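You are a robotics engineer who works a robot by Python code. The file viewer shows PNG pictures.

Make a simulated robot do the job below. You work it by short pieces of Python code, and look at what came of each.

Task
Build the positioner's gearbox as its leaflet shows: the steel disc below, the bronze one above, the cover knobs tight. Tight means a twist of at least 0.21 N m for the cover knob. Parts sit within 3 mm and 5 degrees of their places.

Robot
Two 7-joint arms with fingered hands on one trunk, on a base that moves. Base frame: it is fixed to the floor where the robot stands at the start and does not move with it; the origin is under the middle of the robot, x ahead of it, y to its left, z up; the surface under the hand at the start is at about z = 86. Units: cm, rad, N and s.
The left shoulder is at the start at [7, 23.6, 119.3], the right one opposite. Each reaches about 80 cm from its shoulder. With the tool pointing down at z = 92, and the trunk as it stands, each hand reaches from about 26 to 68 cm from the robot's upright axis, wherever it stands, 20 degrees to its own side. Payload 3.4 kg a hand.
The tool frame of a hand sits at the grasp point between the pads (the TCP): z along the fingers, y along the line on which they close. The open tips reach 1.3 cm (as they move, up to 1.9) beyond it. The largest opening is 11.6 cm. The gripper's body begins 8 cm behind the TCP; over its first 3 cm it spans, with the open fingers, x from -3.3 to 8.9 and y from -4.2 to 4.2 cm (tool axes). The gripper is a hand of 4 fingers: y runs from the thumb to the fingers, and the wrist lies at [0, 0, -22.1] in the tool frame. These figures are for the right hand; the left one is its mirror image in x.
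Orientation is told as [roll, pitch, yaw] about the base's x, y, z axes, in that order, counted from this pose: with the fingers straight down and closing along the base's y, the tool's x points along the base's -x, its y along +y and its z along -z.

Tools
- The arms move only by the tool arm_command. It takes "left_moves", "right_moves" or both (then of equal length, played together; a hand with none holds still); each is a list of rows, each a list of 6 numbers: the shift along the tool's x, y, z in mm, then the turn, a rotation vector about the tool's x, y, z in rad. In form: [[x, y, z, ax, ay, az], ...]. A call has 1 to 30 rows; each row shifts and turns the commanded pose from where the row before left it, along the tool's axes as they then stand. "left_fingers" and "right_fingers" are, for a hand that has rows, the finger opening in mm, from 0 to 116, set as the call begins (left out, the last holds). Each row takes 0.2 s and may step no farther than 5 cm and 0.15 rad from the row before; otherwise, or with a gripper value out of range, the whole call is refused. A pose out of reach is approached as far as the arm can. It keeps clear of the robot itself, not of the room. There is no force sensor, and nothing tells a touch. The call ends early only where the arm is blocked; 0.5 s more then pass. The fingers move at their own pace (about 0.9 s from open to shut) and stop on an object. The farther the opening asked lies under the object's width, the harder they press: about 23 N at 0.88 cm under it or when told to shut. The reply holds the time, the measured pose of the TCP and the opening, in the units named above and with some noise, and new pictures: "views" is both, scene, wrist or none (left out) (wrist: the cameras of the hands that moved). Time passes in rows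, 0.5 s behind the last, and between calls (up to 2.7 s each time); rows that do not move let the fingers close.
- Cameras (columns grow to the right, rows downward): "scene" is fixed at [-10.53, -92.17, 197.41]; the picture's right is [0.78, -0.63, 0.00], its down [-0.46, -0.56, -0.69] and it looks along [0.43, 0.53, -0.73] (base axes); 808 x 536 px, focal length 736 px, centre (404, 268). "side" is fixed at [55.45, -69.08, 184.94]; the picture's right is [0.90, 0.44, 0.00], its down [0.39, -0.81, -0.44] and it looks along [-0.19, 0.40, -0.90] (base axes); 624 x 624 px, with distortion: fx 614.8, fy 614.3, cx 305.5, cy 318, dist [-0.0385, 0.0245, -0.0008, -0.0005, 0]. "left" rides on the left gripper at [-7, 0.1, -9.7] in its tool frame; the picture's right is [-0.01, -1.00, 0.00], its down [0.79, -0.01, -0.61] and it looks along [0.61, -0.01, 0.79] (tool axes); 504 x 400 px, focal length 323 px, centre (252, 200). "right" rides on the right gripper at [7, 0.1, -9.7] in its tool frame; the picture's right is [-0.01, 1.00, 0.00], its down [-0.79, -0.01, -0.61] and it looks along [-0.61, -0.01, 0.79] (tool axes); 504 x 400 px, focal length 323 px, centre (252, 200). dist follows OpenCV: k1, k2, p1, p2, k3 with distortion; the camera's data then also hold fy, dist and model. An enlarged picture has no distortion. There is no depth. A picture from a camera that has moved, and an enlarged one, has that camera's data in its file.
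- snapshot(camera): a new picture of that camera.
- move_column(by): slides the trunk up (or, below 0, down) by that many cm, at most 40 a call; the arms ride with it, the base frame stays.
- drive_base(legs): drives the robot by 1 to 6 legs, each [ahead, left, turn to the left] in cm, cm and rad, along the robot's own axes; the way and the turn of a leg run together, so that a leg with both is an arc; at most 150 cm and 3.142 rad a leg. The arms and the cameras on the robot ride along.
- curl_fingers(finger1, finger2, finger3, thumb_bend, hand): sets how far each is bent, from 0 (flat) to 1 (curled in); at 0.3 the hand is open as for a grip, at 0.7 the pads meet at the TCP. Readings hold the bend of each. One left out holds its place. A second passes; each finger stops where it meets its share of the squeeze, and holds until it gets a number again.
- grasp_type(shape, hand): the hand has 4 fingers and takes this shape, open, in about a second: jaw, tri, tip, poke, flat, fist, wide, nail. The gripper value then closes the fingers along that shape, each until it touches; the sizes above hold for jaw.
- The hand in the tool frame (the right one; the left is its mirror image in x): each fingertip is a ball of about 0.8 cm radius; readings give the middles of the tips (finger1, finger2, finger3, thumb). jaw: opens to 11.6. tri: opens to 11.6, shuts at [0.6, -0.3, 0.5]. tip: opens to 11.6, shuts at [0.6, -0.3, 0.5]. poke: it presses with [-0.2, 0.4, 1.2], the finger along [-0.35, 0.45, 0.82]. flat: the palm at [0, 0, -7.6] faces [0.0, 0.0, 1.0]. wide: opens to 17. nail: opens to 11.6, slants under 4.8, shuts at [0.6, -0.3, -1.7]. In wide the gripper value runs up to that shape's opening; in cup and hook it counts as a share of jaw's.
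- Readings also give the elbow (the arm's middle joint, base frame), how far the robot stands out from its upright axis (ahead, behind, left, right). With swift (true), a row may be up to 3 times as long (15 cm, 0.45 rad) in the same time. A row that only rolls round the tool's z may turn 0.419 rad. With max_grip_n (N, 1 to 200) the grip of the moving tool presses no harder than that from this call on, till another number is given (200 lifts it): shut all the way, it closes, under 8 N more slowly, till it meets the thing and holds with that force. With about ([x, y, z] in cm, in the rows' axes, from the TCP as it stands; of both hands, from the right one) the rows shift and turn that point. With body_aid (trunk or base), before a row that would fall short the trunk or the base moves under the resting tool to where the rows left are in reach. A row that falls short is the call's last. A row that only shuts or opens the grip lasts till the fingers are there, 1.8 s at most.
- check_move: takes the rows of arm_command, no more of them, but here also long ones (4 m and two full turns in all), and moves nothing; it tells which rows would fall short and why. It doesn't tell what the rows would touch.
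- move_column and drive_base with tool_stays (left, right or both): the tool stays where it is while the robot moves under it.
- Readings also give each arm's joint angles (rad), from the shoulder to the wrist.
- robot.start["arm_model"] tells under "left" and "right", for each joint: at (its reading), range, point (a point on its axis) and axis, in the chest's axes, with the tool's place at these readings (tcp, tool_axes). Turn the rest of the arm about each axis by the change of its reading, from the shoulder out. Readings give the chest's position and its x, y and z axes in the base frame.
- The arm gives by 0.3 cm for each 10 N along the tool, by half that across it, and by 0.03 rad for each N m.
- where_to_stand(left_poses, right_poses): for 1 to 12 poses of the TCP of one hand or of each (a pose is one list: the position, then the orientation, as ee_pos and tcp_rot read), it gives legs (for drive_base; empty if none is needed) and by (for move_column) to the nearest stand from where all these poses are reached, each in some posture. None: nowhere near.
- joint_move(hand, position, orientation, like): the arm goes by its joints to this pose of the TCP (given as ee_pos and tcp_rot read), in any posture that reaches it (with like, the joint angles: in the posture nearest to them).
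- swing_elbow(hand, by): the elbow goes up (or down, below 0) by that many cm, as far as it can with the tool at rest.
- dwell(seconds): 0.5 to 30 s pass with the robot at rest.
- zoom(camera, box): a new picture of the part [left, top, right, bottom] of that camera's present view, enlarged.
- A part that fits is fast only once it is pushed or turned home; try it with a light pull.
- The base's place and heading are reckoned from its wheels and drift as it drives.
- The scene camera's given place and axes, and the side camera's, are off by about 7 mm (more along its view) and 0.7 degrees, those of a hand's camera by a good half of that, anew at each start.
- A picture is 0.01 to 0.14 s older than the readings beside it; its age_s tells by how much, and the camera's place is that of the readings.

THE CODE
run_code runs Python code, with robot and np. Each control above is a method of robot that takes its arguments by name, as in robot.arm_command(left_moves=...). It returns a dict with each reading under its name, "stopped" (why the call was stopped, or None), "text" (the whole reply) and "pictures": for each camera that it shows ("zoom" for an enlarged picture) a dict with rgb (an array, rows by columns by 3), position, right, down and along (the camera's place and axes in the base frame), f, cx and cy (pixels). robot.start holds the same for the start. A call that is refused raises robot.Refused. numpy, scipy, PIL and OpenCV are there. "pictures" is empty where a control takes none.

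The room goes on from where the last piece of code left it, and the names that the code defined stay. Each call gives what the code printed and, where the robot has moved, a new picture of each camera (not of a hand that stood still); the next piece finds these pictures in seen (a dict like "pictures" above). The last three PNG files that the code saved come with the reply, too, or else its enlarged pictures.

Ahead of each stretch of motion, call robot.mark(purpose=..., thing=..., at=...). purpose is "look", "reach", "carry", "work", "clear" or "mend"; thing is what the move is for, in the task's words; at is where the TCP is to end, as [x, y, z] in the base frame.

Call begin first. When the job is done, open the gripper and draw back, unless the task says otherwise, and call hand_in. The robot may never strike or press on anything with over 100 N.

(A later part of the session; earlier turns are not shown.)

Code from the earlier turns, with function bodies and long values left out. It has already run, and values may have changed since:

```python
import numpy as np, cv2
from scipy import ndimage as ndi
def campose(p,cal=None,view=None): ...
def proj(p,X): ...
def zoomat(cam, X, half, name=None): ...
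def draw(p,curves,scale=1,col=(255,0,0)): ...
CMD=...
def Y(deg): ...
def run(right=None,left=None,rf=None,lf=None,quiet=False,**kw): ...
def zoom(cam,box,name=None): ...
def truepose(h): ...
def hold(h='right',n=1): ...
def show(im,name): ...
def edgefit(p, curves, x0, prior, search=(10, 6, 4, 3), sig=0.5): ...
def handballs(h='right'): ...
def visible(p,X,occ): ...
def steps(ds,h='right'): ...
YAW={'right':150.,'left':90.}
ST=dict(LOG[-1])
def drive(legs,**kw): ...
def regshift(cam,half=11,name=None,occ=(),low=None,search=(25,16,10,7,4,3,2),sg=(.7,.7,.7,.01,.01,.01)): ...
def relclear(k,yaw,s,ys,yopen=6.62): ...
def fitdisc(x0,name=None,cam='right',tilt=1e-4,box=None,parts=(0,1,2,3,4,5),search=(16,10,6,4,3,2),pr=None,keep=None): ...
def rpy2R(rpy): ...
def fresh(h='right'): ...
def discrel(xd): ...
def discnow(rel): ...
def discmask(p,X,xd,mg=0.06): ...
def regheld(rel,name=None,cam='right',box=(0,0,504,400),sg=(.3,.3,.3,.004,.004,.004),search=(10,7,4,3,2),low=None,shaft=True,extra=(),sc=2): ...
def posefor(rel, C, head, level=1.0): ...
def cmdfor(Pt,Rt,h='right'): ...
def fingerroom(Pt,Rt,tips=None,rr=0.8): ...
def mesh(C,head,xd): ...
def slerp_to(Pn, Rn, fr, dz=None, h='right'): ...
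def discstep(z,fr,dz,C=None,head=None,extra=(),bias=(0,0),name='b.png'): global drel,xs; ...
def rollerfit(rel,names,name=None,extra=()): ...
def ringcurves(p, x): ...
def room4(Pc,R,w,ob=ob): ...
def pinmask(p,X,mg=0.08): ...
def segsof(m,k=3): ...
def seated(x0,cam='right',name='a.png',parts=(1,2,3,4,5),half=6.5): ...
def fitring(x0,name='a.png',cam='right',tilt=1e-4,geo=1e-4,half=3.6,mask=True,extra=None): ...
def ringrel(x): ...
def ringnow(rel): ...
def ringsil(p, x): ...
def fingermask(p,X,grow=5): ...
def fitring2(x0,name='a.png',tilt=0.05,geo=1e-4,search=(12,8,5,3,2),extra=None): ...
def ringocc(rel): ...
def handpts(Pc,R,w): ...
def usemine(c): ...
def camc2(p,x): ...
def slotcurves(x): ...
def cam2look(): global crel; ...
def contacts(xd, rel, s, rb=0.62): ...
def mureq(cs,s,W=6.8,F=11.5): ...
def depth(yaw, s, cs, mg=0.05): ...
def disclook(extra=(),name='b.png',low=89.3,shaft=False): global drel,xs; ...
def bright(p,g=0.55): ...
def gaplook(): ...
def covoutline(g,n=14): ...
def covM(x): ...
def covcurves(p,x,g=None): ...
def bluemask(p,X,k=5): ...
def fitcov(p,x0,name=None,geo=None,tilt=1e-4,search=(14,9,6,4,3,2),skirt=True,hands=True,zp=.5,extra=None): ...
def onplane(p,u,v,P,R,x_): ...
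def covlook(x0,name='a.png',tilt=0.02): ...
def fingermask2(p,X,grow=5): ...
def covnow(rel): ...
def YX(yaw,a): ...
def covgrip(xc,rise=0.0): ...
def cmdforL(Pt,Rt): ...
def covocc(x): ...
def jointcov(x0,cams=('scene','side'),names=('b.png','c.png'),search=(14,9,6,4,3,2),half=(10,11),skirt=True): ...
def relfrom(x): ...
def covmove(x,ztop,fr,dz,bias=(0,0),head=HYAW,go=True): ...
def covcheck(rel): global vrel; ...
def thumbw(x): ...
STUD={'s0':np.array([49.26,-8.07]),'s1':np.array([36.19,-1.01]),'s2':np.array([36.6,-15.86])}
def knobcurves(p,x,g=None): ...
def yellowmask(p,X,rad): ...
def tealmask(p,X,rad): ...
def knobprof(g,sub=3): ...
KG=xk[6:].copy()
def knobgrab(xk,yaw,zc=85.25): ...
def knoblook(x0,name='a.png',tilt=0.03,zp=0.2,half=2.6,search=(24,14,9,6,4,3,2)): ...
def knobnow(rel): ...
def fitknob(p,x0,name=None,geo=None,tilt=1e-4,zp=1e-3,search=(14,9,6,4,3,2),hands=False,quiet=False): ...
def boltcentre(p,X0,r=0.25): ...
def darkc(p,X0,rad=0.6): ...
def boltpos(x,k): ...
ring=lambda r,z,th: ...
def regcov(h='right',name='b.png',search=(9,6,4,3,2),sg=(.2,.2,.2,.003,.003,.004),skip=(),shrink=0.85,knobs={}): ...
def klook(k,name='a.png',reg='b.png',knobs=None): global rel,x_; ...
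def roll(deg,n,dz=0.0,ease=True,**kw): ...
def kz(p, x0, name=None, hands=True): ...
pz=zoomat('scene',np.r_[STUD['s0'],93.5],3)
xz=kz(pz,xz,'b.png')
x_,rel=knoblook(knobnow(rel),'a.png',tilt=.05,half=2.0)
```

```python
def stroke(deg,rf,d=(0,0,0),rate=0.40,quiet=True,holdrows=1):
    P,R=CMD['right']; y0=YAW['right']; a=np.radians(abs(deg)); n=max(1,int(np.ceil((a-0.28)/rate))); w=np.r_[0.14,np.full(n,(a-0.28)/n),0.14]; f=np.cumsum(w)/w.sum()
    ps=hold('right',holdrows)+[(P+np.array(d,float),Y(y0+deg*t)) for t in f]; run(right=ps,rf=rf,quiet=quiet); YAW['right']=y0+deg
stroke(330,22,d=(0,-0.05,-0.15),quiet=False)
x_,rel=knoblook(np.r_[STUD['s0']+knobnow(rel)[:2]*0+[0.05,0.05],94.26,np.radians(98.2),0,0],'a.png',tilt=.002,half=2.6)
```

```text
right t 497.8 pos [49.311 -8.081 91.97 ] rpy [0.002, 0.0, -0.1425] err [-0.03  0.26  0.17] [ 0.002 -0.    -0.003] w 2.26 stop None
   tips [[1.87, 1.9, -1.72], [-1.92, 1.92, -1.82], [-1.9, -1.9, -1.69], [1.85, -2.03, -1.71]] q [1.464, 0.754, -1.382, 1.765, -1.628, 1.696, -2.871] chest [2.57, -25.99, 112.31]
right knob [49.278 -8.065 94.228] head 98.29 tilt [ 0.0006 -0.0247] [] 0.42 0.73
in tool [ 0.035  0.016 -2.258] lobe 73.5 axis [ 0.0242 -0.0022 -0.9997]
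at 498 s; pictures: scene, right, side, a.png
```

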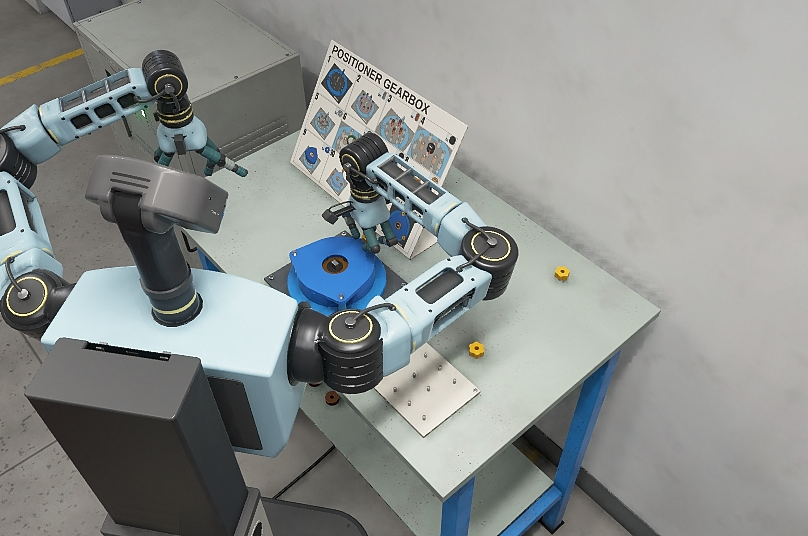

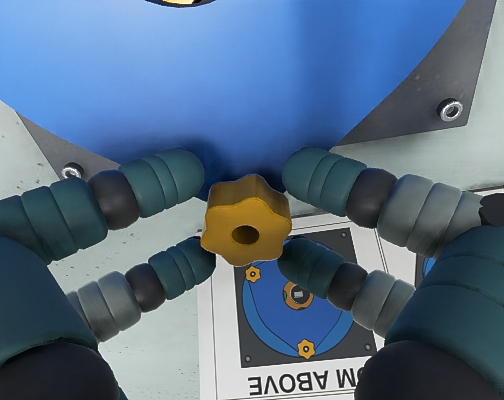

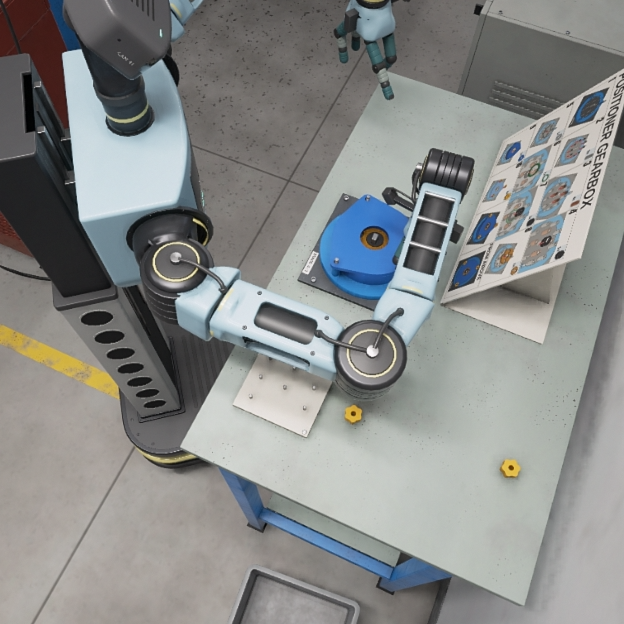

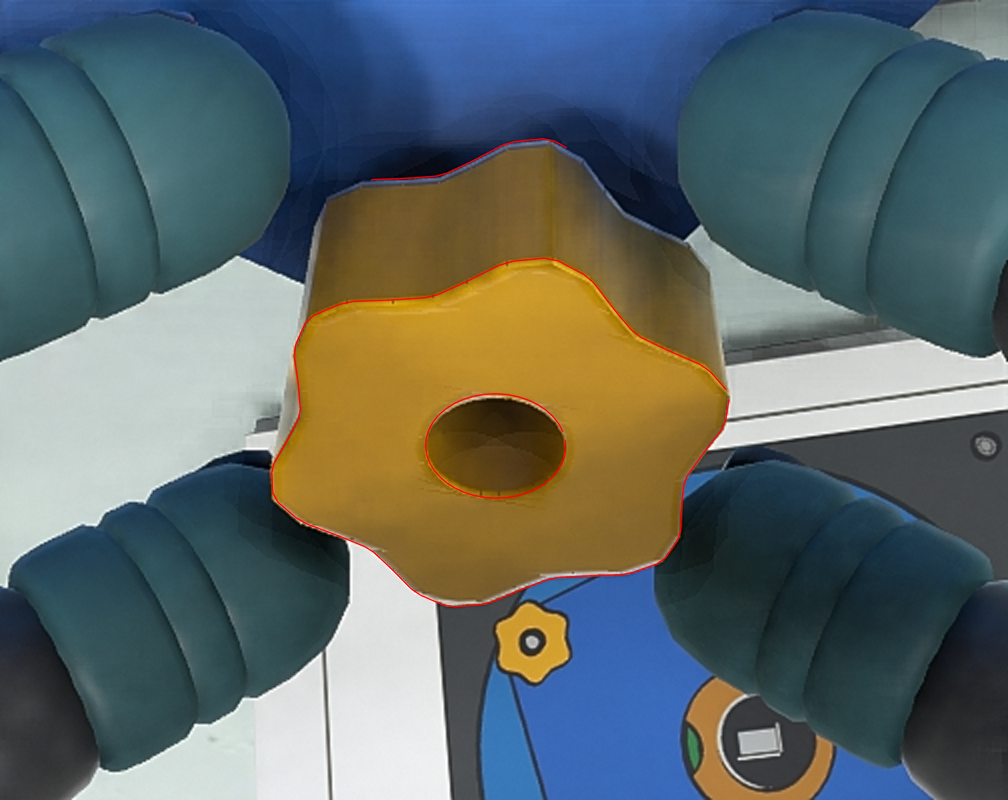

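```python
stroke(-330,0,d=(0,0,-0.2),quiet=False)
fresh('right')
def heads(k,z,hand=True):
    # heading of the knob from the hand camera (coarse search), then a full fit
    P,R=truepose('right'); x0=np.r_[P[:2],z,0,0,0]; p=zoomat('right',x0[:3]-[0,0,.5],2.3); im=np.asarray(p['rgb']).astype(int); m=((im[...,0]-im[...,2])>35).astype(float); best=None
    pr=knobprof(KG,1); far=None
    for dz in np.arange(-.4,.41,.1):
        for a in np.radians(np.arange(0,60,3)):
            M=covM(np.r_[0,0,0,a,0,0]); C=x0[:3]+[0,0,dz]; Q=pr@M.T; o,_=campose(p); far=(Q[:,:2]@(o[:2]-C[:2]))<1.5
            ui=proj(p,C+Q[far]*0.95); uo=proj(p,C+Q[far]*1.05); s=ndi.map_coordinates(m,[ui[:,1],ui[:,0]],order=1).mean()-ndi.map_coordinates(m,[uo[:,1],uo[:,0]],order=1).mean()
            if best is None or s>best[0]: best=(s,a,dz)
    return np.r_[x0[:2],z+best[2],best[1],0,0]
x_,rel=knoblook(heads('s0',94.15),'a.png',tilt=.01,half=2.0,search=(14,9,6,4,3,2))
pz=zoomat('scene',np.r_[STUD['s0'],93.5],3); xz=kz(pz,np.r_[STUD['s0'],94.15,x_[3],0,0],'b.png')
```

```text
right t 502.6 pos [49.342 -7.901 91.61 ] rpy [-0.008, 0.001, 0.3835] err [0.   0.44 0.01] [-0.008 -0.002 -0.   ] w 0.01 stop None
   tips [[1.93, 0.23, -1.85], [-1.97, 0.44, -1.96], [-1.86, -0.24, -1.97], [1.89, -0.4, -1.97]] q [1.382, 0.731, -1.279, 1.759, -1.682, 1.763, 2.882] chest [2.53, -26.01, 111.93]
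right knob [49.348 -7.878 94.061] head 25.4 tilt [-0.0005  0.0008] [] 0.19 0.91
in tool [-0.011  0.001 -2.451] lobe 176.6 axis [ 0.0001 -0.0075 -1.    ]
scene knob [49.266 -8.071 94.155] head 25.9 0.2 0.95
at 503 s; pictures: scene, right, side, a.png, b.png
```

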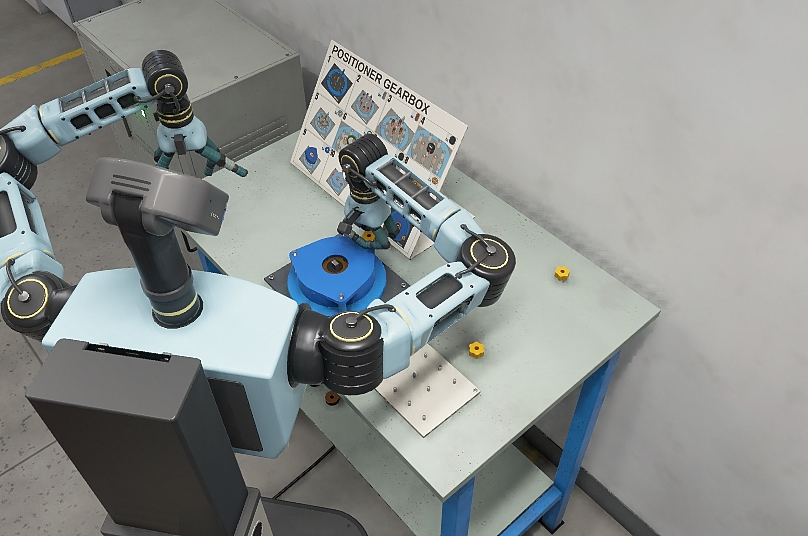

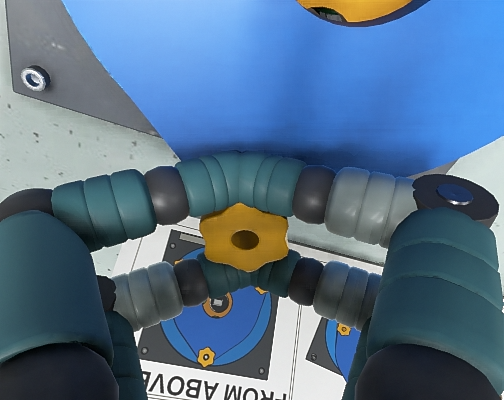

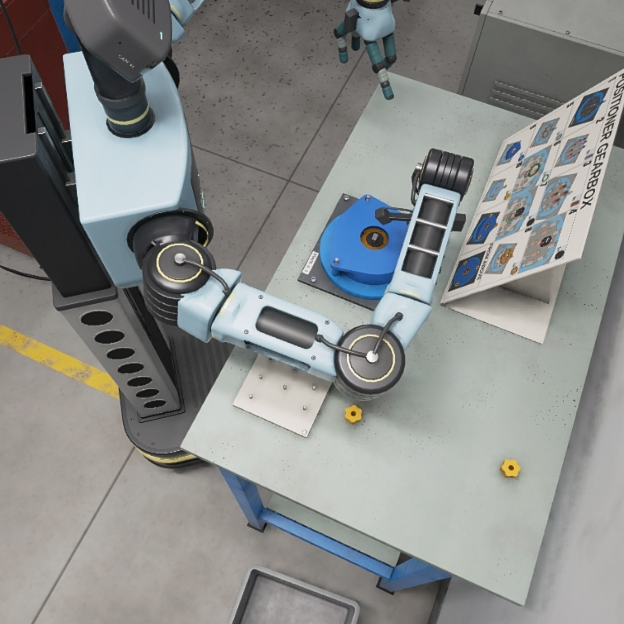

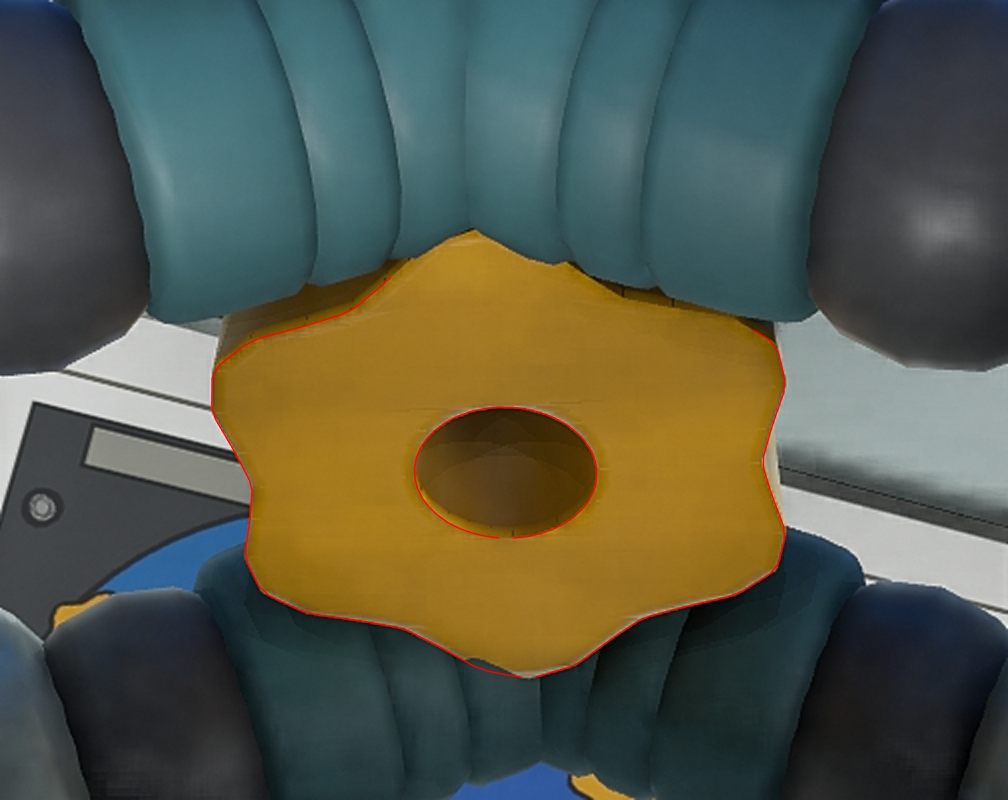

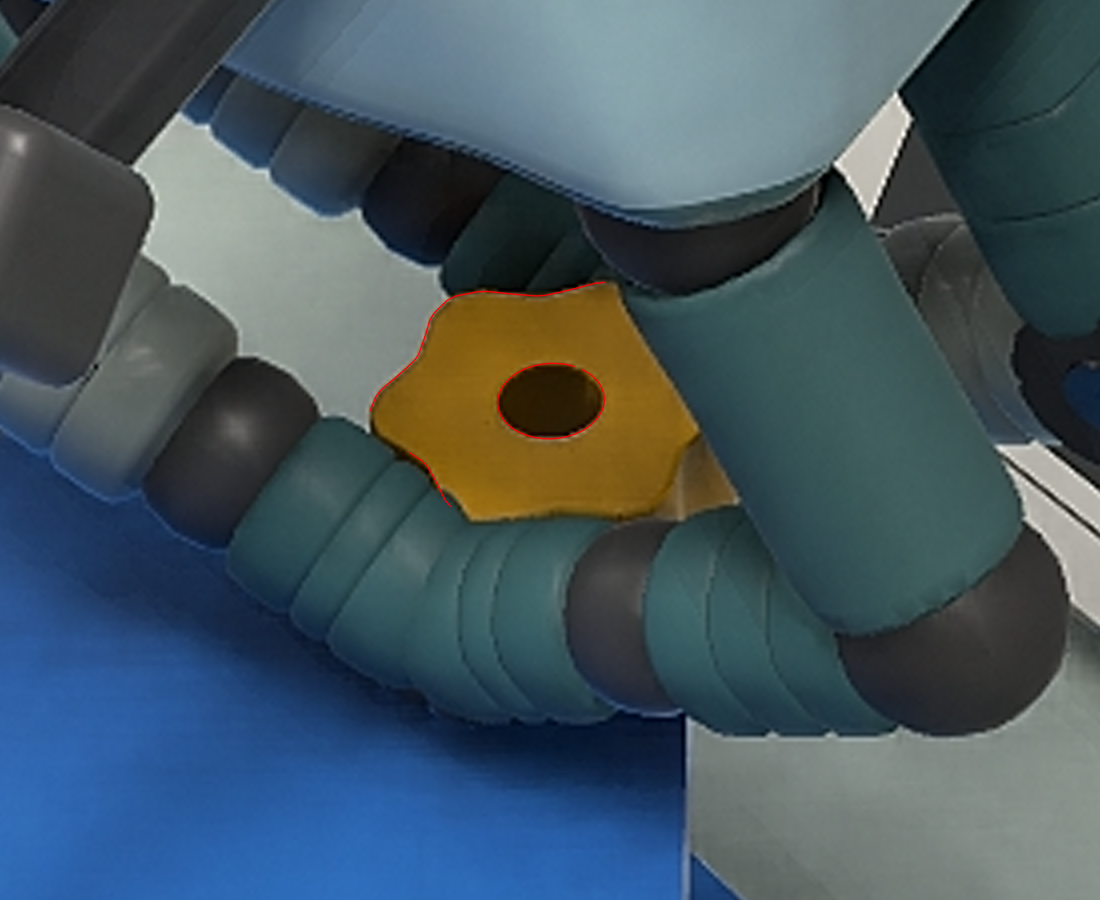

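```python
def kstate(k,z,names=('a.png','b.png'),scene=True):
    global x_,rel,xz
    fresh('right'); x_,rel=knoblook(heads(k,z),names[0],tilt=.01,half=2.0,search=(14,9,6,4,3,2))
    if scene: pz=zoomat('scene',np.r_[STUD[k],93.5],3); xz=kz(pz,np.r_[STUD[k],z,x_[3],0,0],names[1])
stroke(330,22,d=(0,-0.08,0))
kstate('s0',94.15,(None,None),scene=False)
stroke(-330,0,d=(0,0,-0.13),quiet=False)
kstate('s0',94.04)
```

```text
right knob [49.099 -8.071 94.201] head 31.17 tilt [ 0.124 -0.042] [] 0.96 0.26
in tool [ 0.291  0.028 -2.512] lobe 141.1 axis [ 0.0213 -0.1285 -0.9915]
right t 511.9 pos [49.271 -8.02  91.53 ] rpy [-0.001, 0.0, 0.3805] err [-0.07  0.4   0.06] [-0.001 -0.    -0.003] w 0.0 stop None
   tips [[1.9, 0.38, -1.97], [-1.83, 0.25, -1.83], [-1.91, -0.31, -1.93], [1.87, -0.2, -1.87]] q [1.388, 0.74, -1.285, 1.768, -1.679, 1.754, 2.887] chest [2.53, -26.09, 111.75]
right knob [49.252 -7.971 94.056] head 4.16 tilt [0.0004 0.0011] [] 0.18 0.88
in tool [-0.003  0.05  -2.526] lobe -162.4 axis [-0.0018 -0.0019 -1.    ]
scene knob [49.262 -8.074 94.04 ] head 4.7 0.28 0.91
at 512 s; pictures: scene, side, a.png, b.png
```

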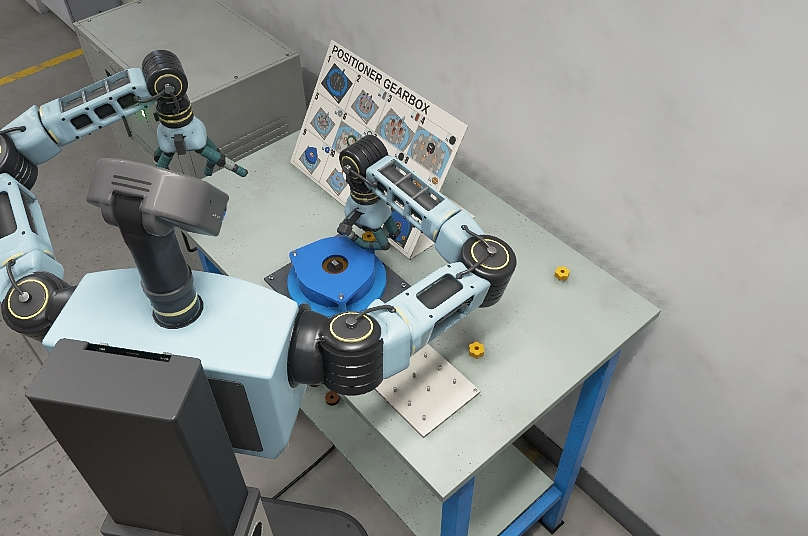

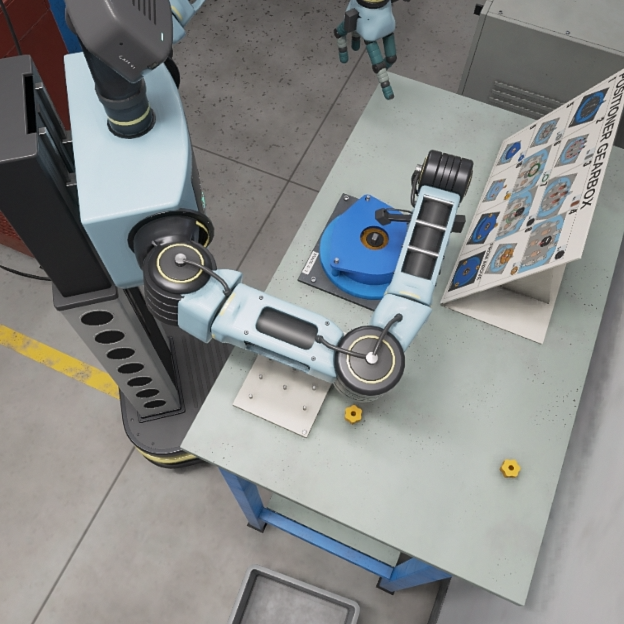

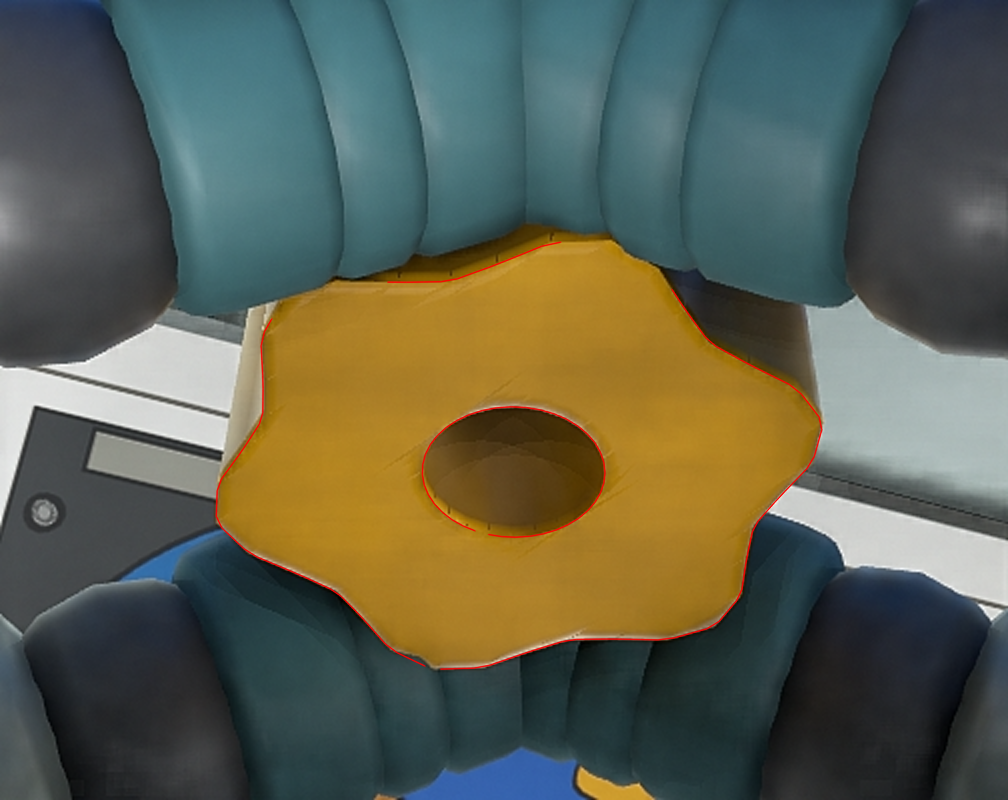

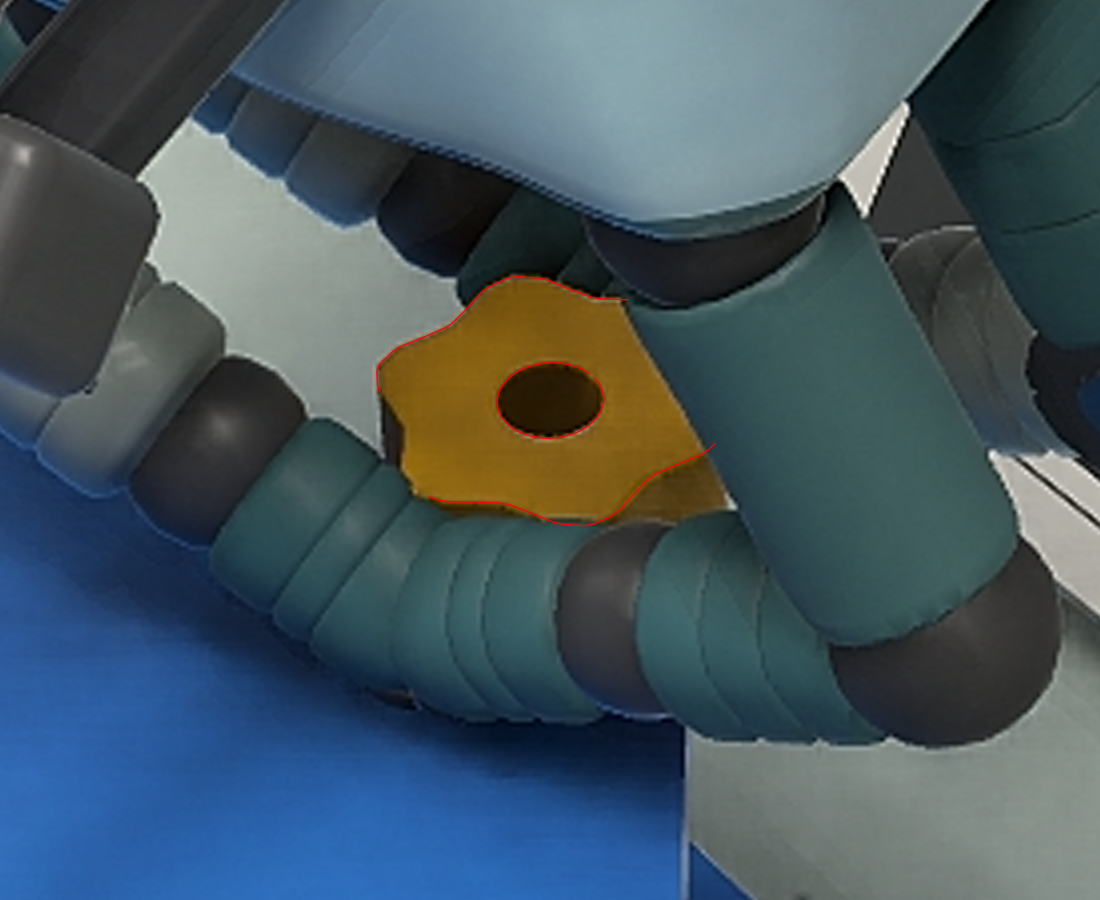

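```python
stroke(330,22,quiet=False)
stroke(-330,0,d=(0,0,-0.11),quiet=False)
kstate('s0',93.93)
```

```text
right t 516.5 pos [49.451 -8.031 91.53 ] rpy [-0.002, -0.001, -0.1425] err [0.11 0.39 0.06] [-0.002 -0.001 -0.003] w 2.24 stop None
   tips [[1.89, 1.95, -1.7], [-1.95, 2.07, -1.7], [-1.84, -1.98, -1.66], [1.94, -1.93, -1.73]] q [1.461, 0.752, -1.382, 1.763, -1.632, 1.7, -2.873] chest [2.48, -26.14, 112.1]
right t 521.2 pos [49.411 -8.041 91.26 ] rpy [-0.007, -0.001, 0.3745] err [ 0.07  0.38 -0.1 ] [-0.006 -0.004 -0.009] w 0.0 stop None
   tips [[1.93, 0.3, -1.97], [-1.91, 0.31, -2.05], [-1.92, -0.28, -1.9], [1.85, -0.35, -1.97]] q [1.395, 0.738, -1.299, 1.766, -1.677, 1.749, 2.896] chest [2.68, -25.98, 111.86]
right knob [49.391 -8.02  93.836] head 50.64 tilt [0.0004 0.0024] [] 0.19 0.86
in tool [ 0.008  0.008 -2.576] lobe 150.8 axis [-0.0034 -0.0084 -1.    ]
scene knob [49.259 -8.068 93.927] head 50.6 0.25 0.91
at 521 s; pictures: scene, side, a.png, b.png
```

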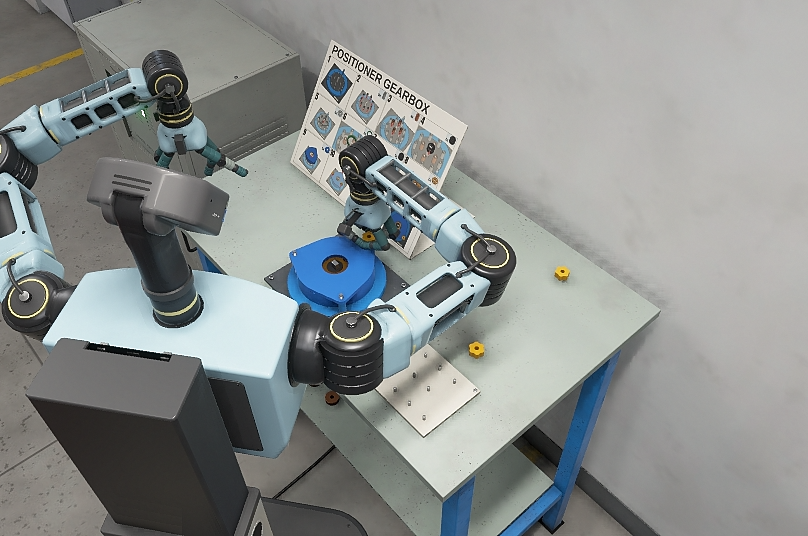

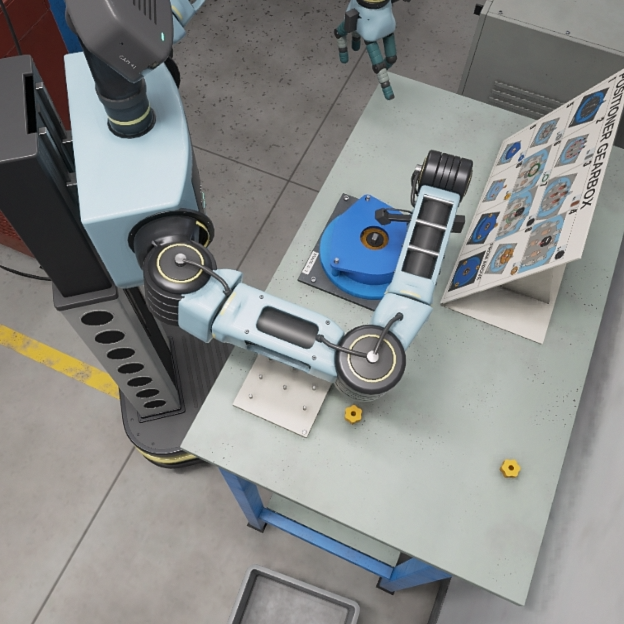

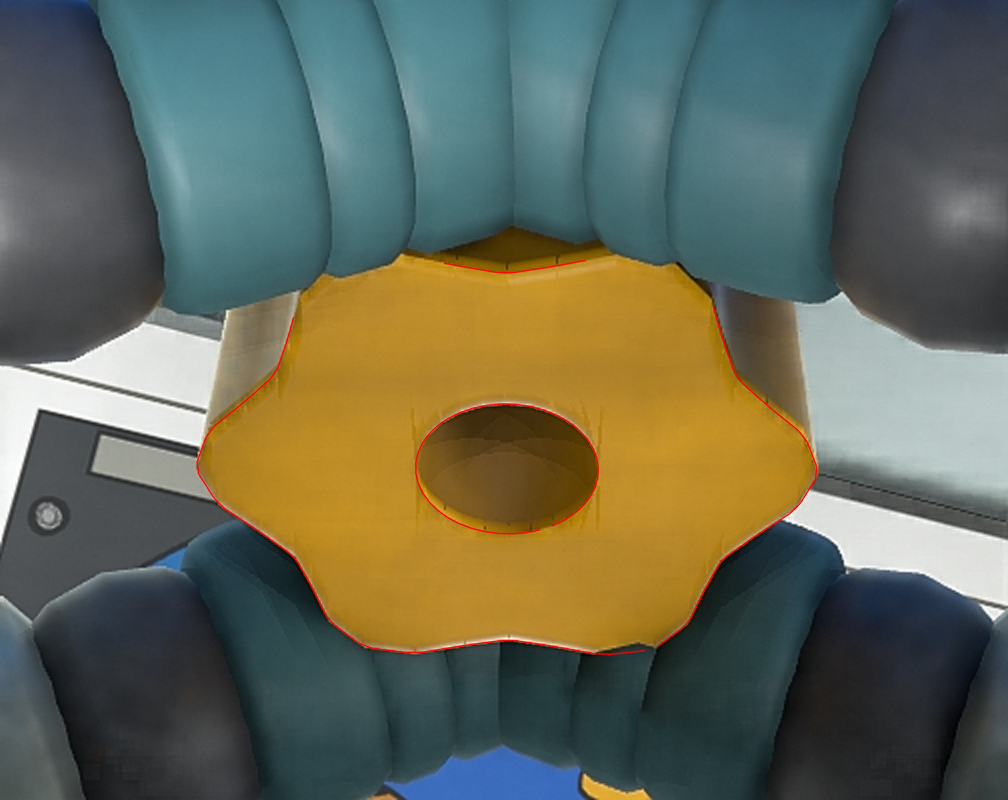

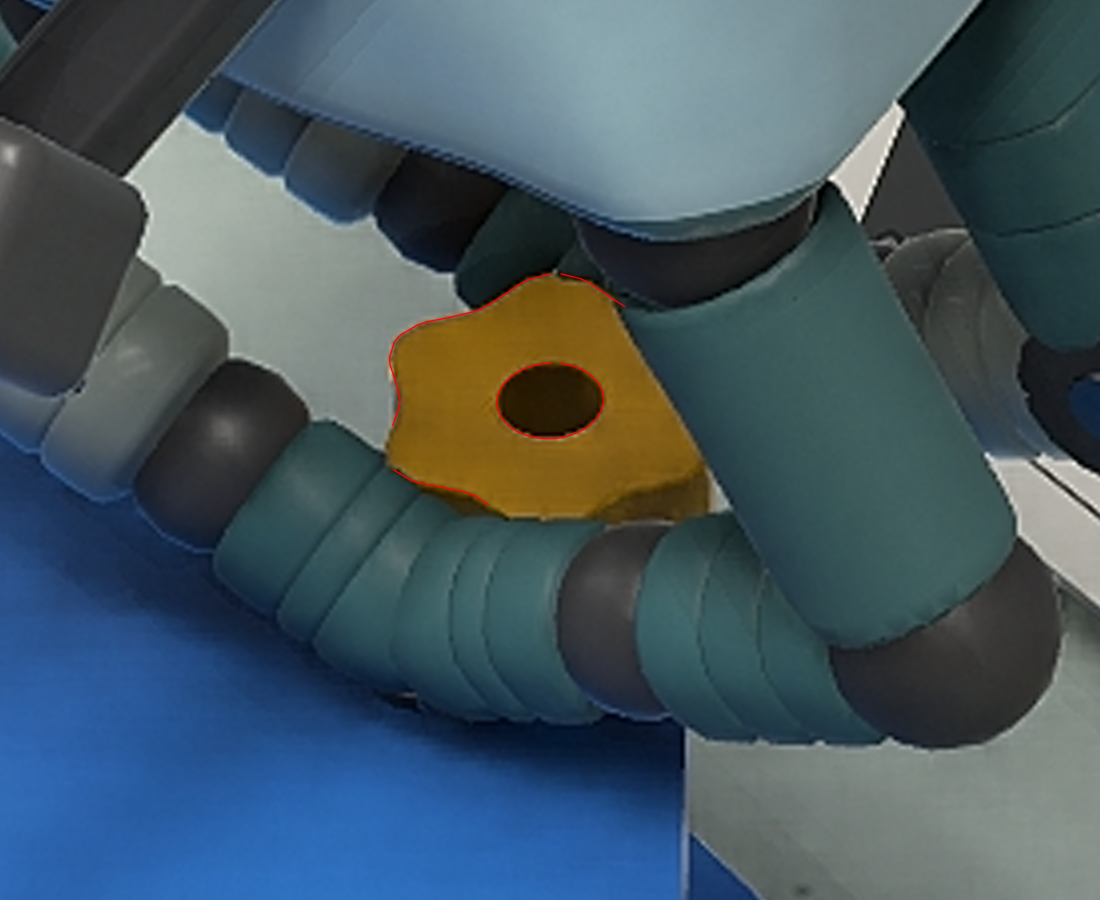

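```python
stroke(330,22,quiet=False)
kstate('s0',93.93,('c.png',None),scene=False)
stroke(-330,0,d=(0,0,-0.08),quiet=False,holdrows=2)
kstate('s0',93.83)
```

```text
right t 525.8 pos [49.331 -8.141 91.4  ] rpy [0.002, 0.0, -0.1415] err [-0.01  0.28  0.04] [ 0.002 -0.    -0.002] w 2.25 stop None
   tips [[1.95, 1.81, -1.72], [-1.89, 1.9, -1.69], [-1.89, -1.94, -1.7], [1.82, -2.07, -1.72]] q [1.449, 0.757, -1.374, 1.766, -1.641, 1.695, -2.878] chest [2.6, -26.11, 112.2]
right knob [49.206 -8.033 93.817] head 50.35 tilt [ 0.0031 -0.0229] [] 0.57 0.65
in tool [ 0.139  0.095 -2.417] lobe 121.5 axis [ 0.0221 -0.0038 -0.9997]
right t 530.7 pos [49.161 -8.11  91.46 ] rpy [-0.006, -0.005, 0.3965] err [-0.18  0.31  0.18] [-0.004 -0.007  0.013] w 0.02 stop None
   tips [[1.89, 0.12, -1.89], [-1.83, 0.6, -1.71], [-1.81, 0.1, -1.79], [1.86, -0.49, -1.79]] q [1.393, 0.738, -1.297, 1.766, -1.679, 1.749, 2.873] chest [2.5, -26.17, 111.86]
right knob [49.144 -8.055 93.89 ] head 34.18 tilt [ 0.003  -0.0004] [] 0.14 0.91
in tool [-0.017  0.041 -2.431] lobe 168.5 axis [-0.003  -0.0091 -1.    ]
scene knob [49.265 -8.071 93.854] head 34.2 0.16 1.0
at 531 s; pictures: scene, side, c.png, a.png, b.png
```

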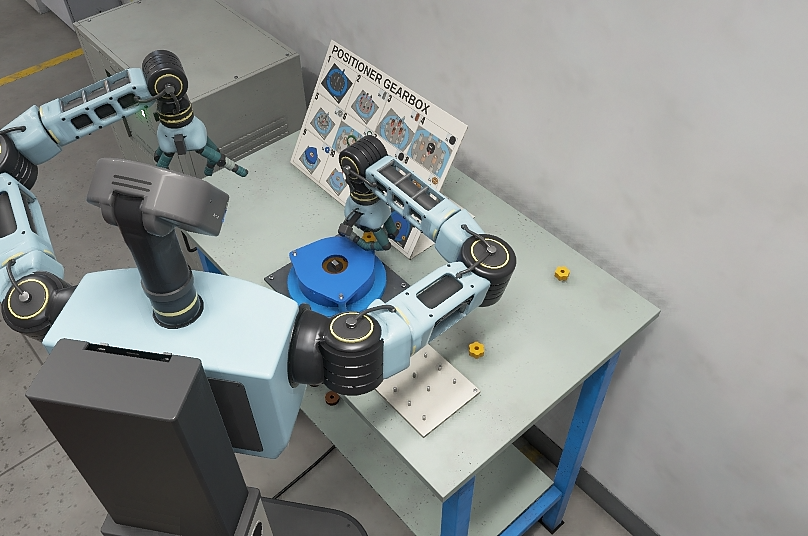

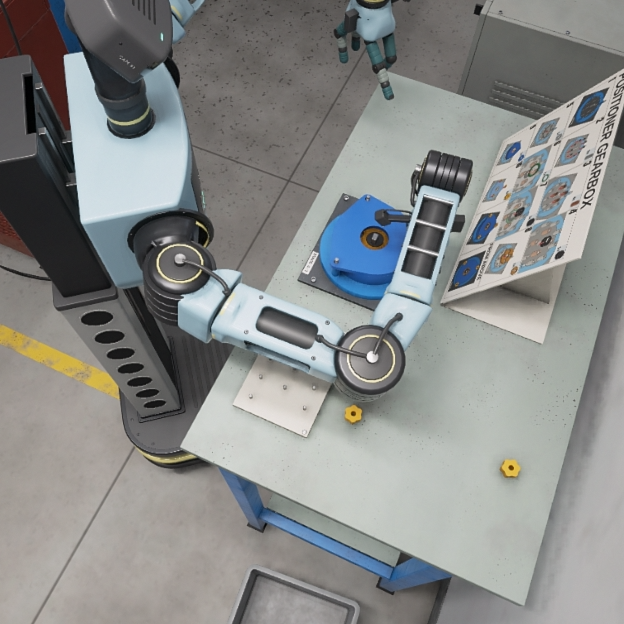

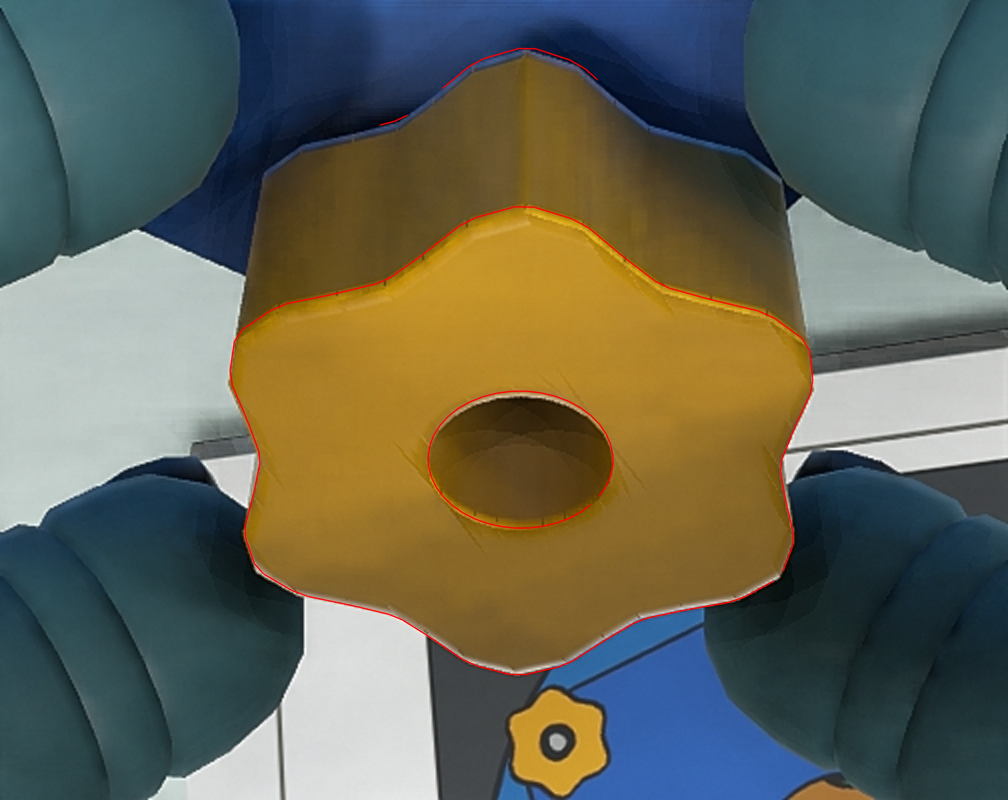

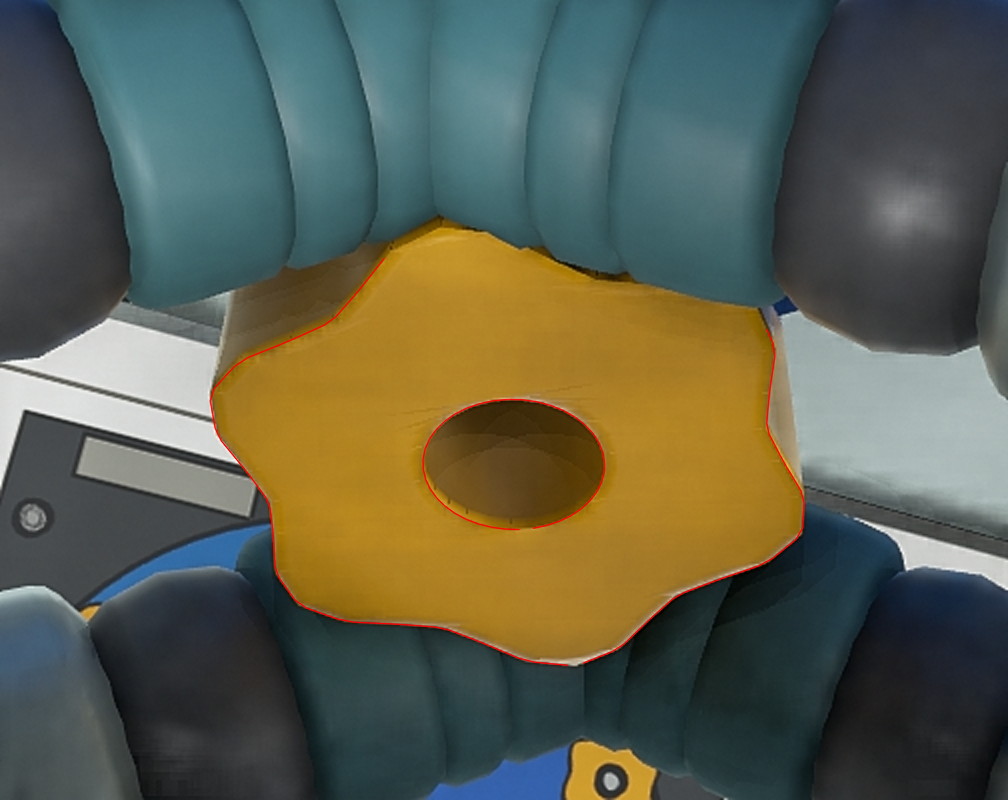

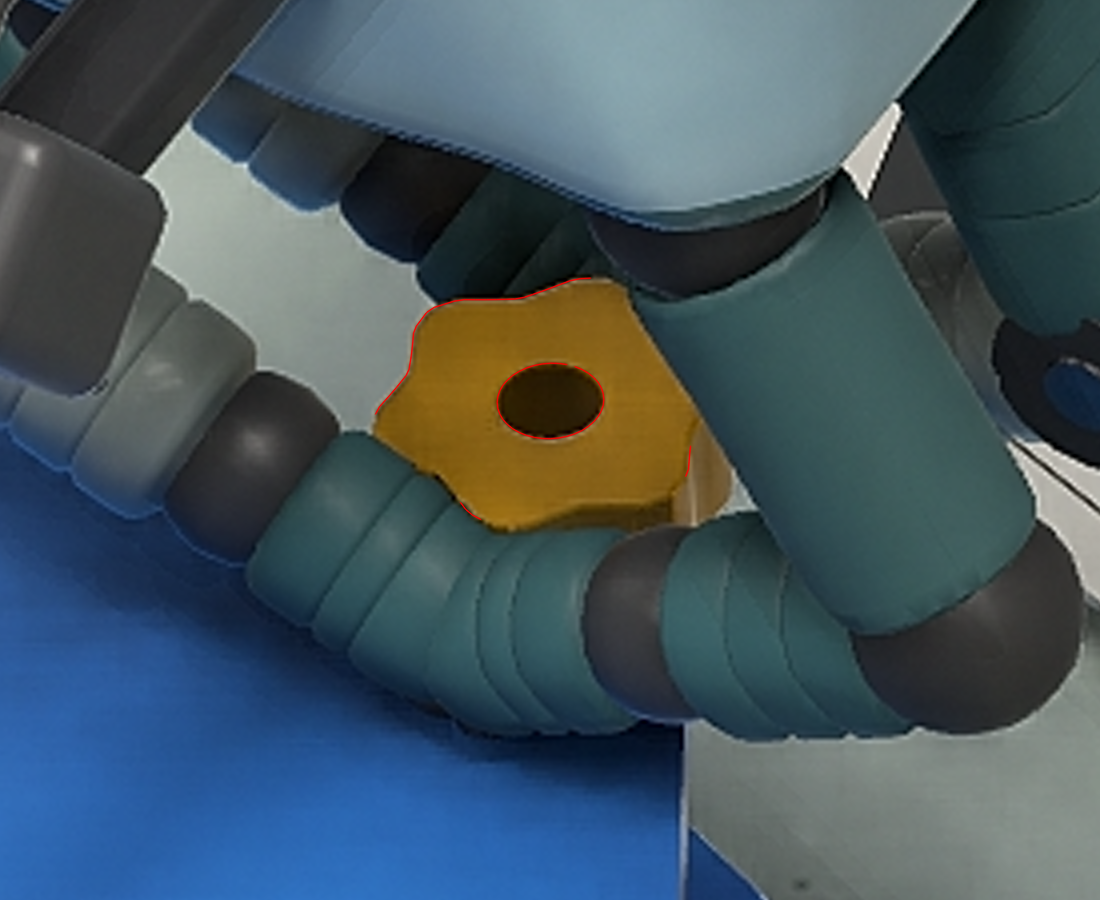

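```python
def relrot(pa,pb):
    # rotation of the hand camera between two pictures taken at one place, from far features
    ga=cv2.cvtColor(np.asarray(pa['rgb']),cv2.COLOR_RGB2GRAY); gb=cv2.cvtColor(np.asarray(pb['rgb']),cv2.COLOR_RGB2GRAY)
    return ga,gb
pA=zoom('right',[0,0,504,400]); rotA=ST['right_tcp_rot']; qA=ST['right_joint angles']; pzA=zoomat('scene',np.r_[STUD['s0'],97],3)
robot.mark(purpose='clear',thing='cover knob',at=[49.26,-8.07,97])
run(right=hold('right',1),rf=26)
kstate('s0',93.85,(None,'b.png'))
pB=zoom('right',[0,0,504,400]); print(rotA,ST['right_tcp_rot'],qA,ST['right_joint angles'])
show(np.hstack([pA['rgb'],pB['rgb']]),'a.png')
```

```text
right t 531.9 pos [49.371 -8.211 91.43 ] rpy [-0.004, -0.005, 0.3825] err [0.03 0.21 0.15] [-0.002 -0.006 -0.001] w 2.64 stop None
   tips [[1.89, 2.21, -1.69], [-1.93, 2.09, -1.7], [-1.93, -2.18, -1.7], [1.94, -2.16, -1.64]] q [1.393, 0.742, -1.295, 1.768, -1.679, 1.749, 2.885] chest [2.49, -26.22, 111.85]
right knob [49.324 -8.08  93.855] head 34.26 tilt [ 0.0114 -0.0197] [] 0.51 0.68
in tool [-0.017  0.128 -2.426] lobe 167.6 axis [ 0.0176 -0.0076 -0.9998]
scene knob [49.255 -8.074 93.862] head 34.4 0.29 0.95
[-0.006, -0.005, 0.3965] [-0.004, -0.005, 0.3825] [1.393, 0.738, -1.297, 1.766, -1.679, 1.749, 2.873] [1.393, 0.742, -1.295, 1.768, -1.679, 1.749, 2.885]
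at 532 s; pictures: scene, right, side, b.png, a.png
```

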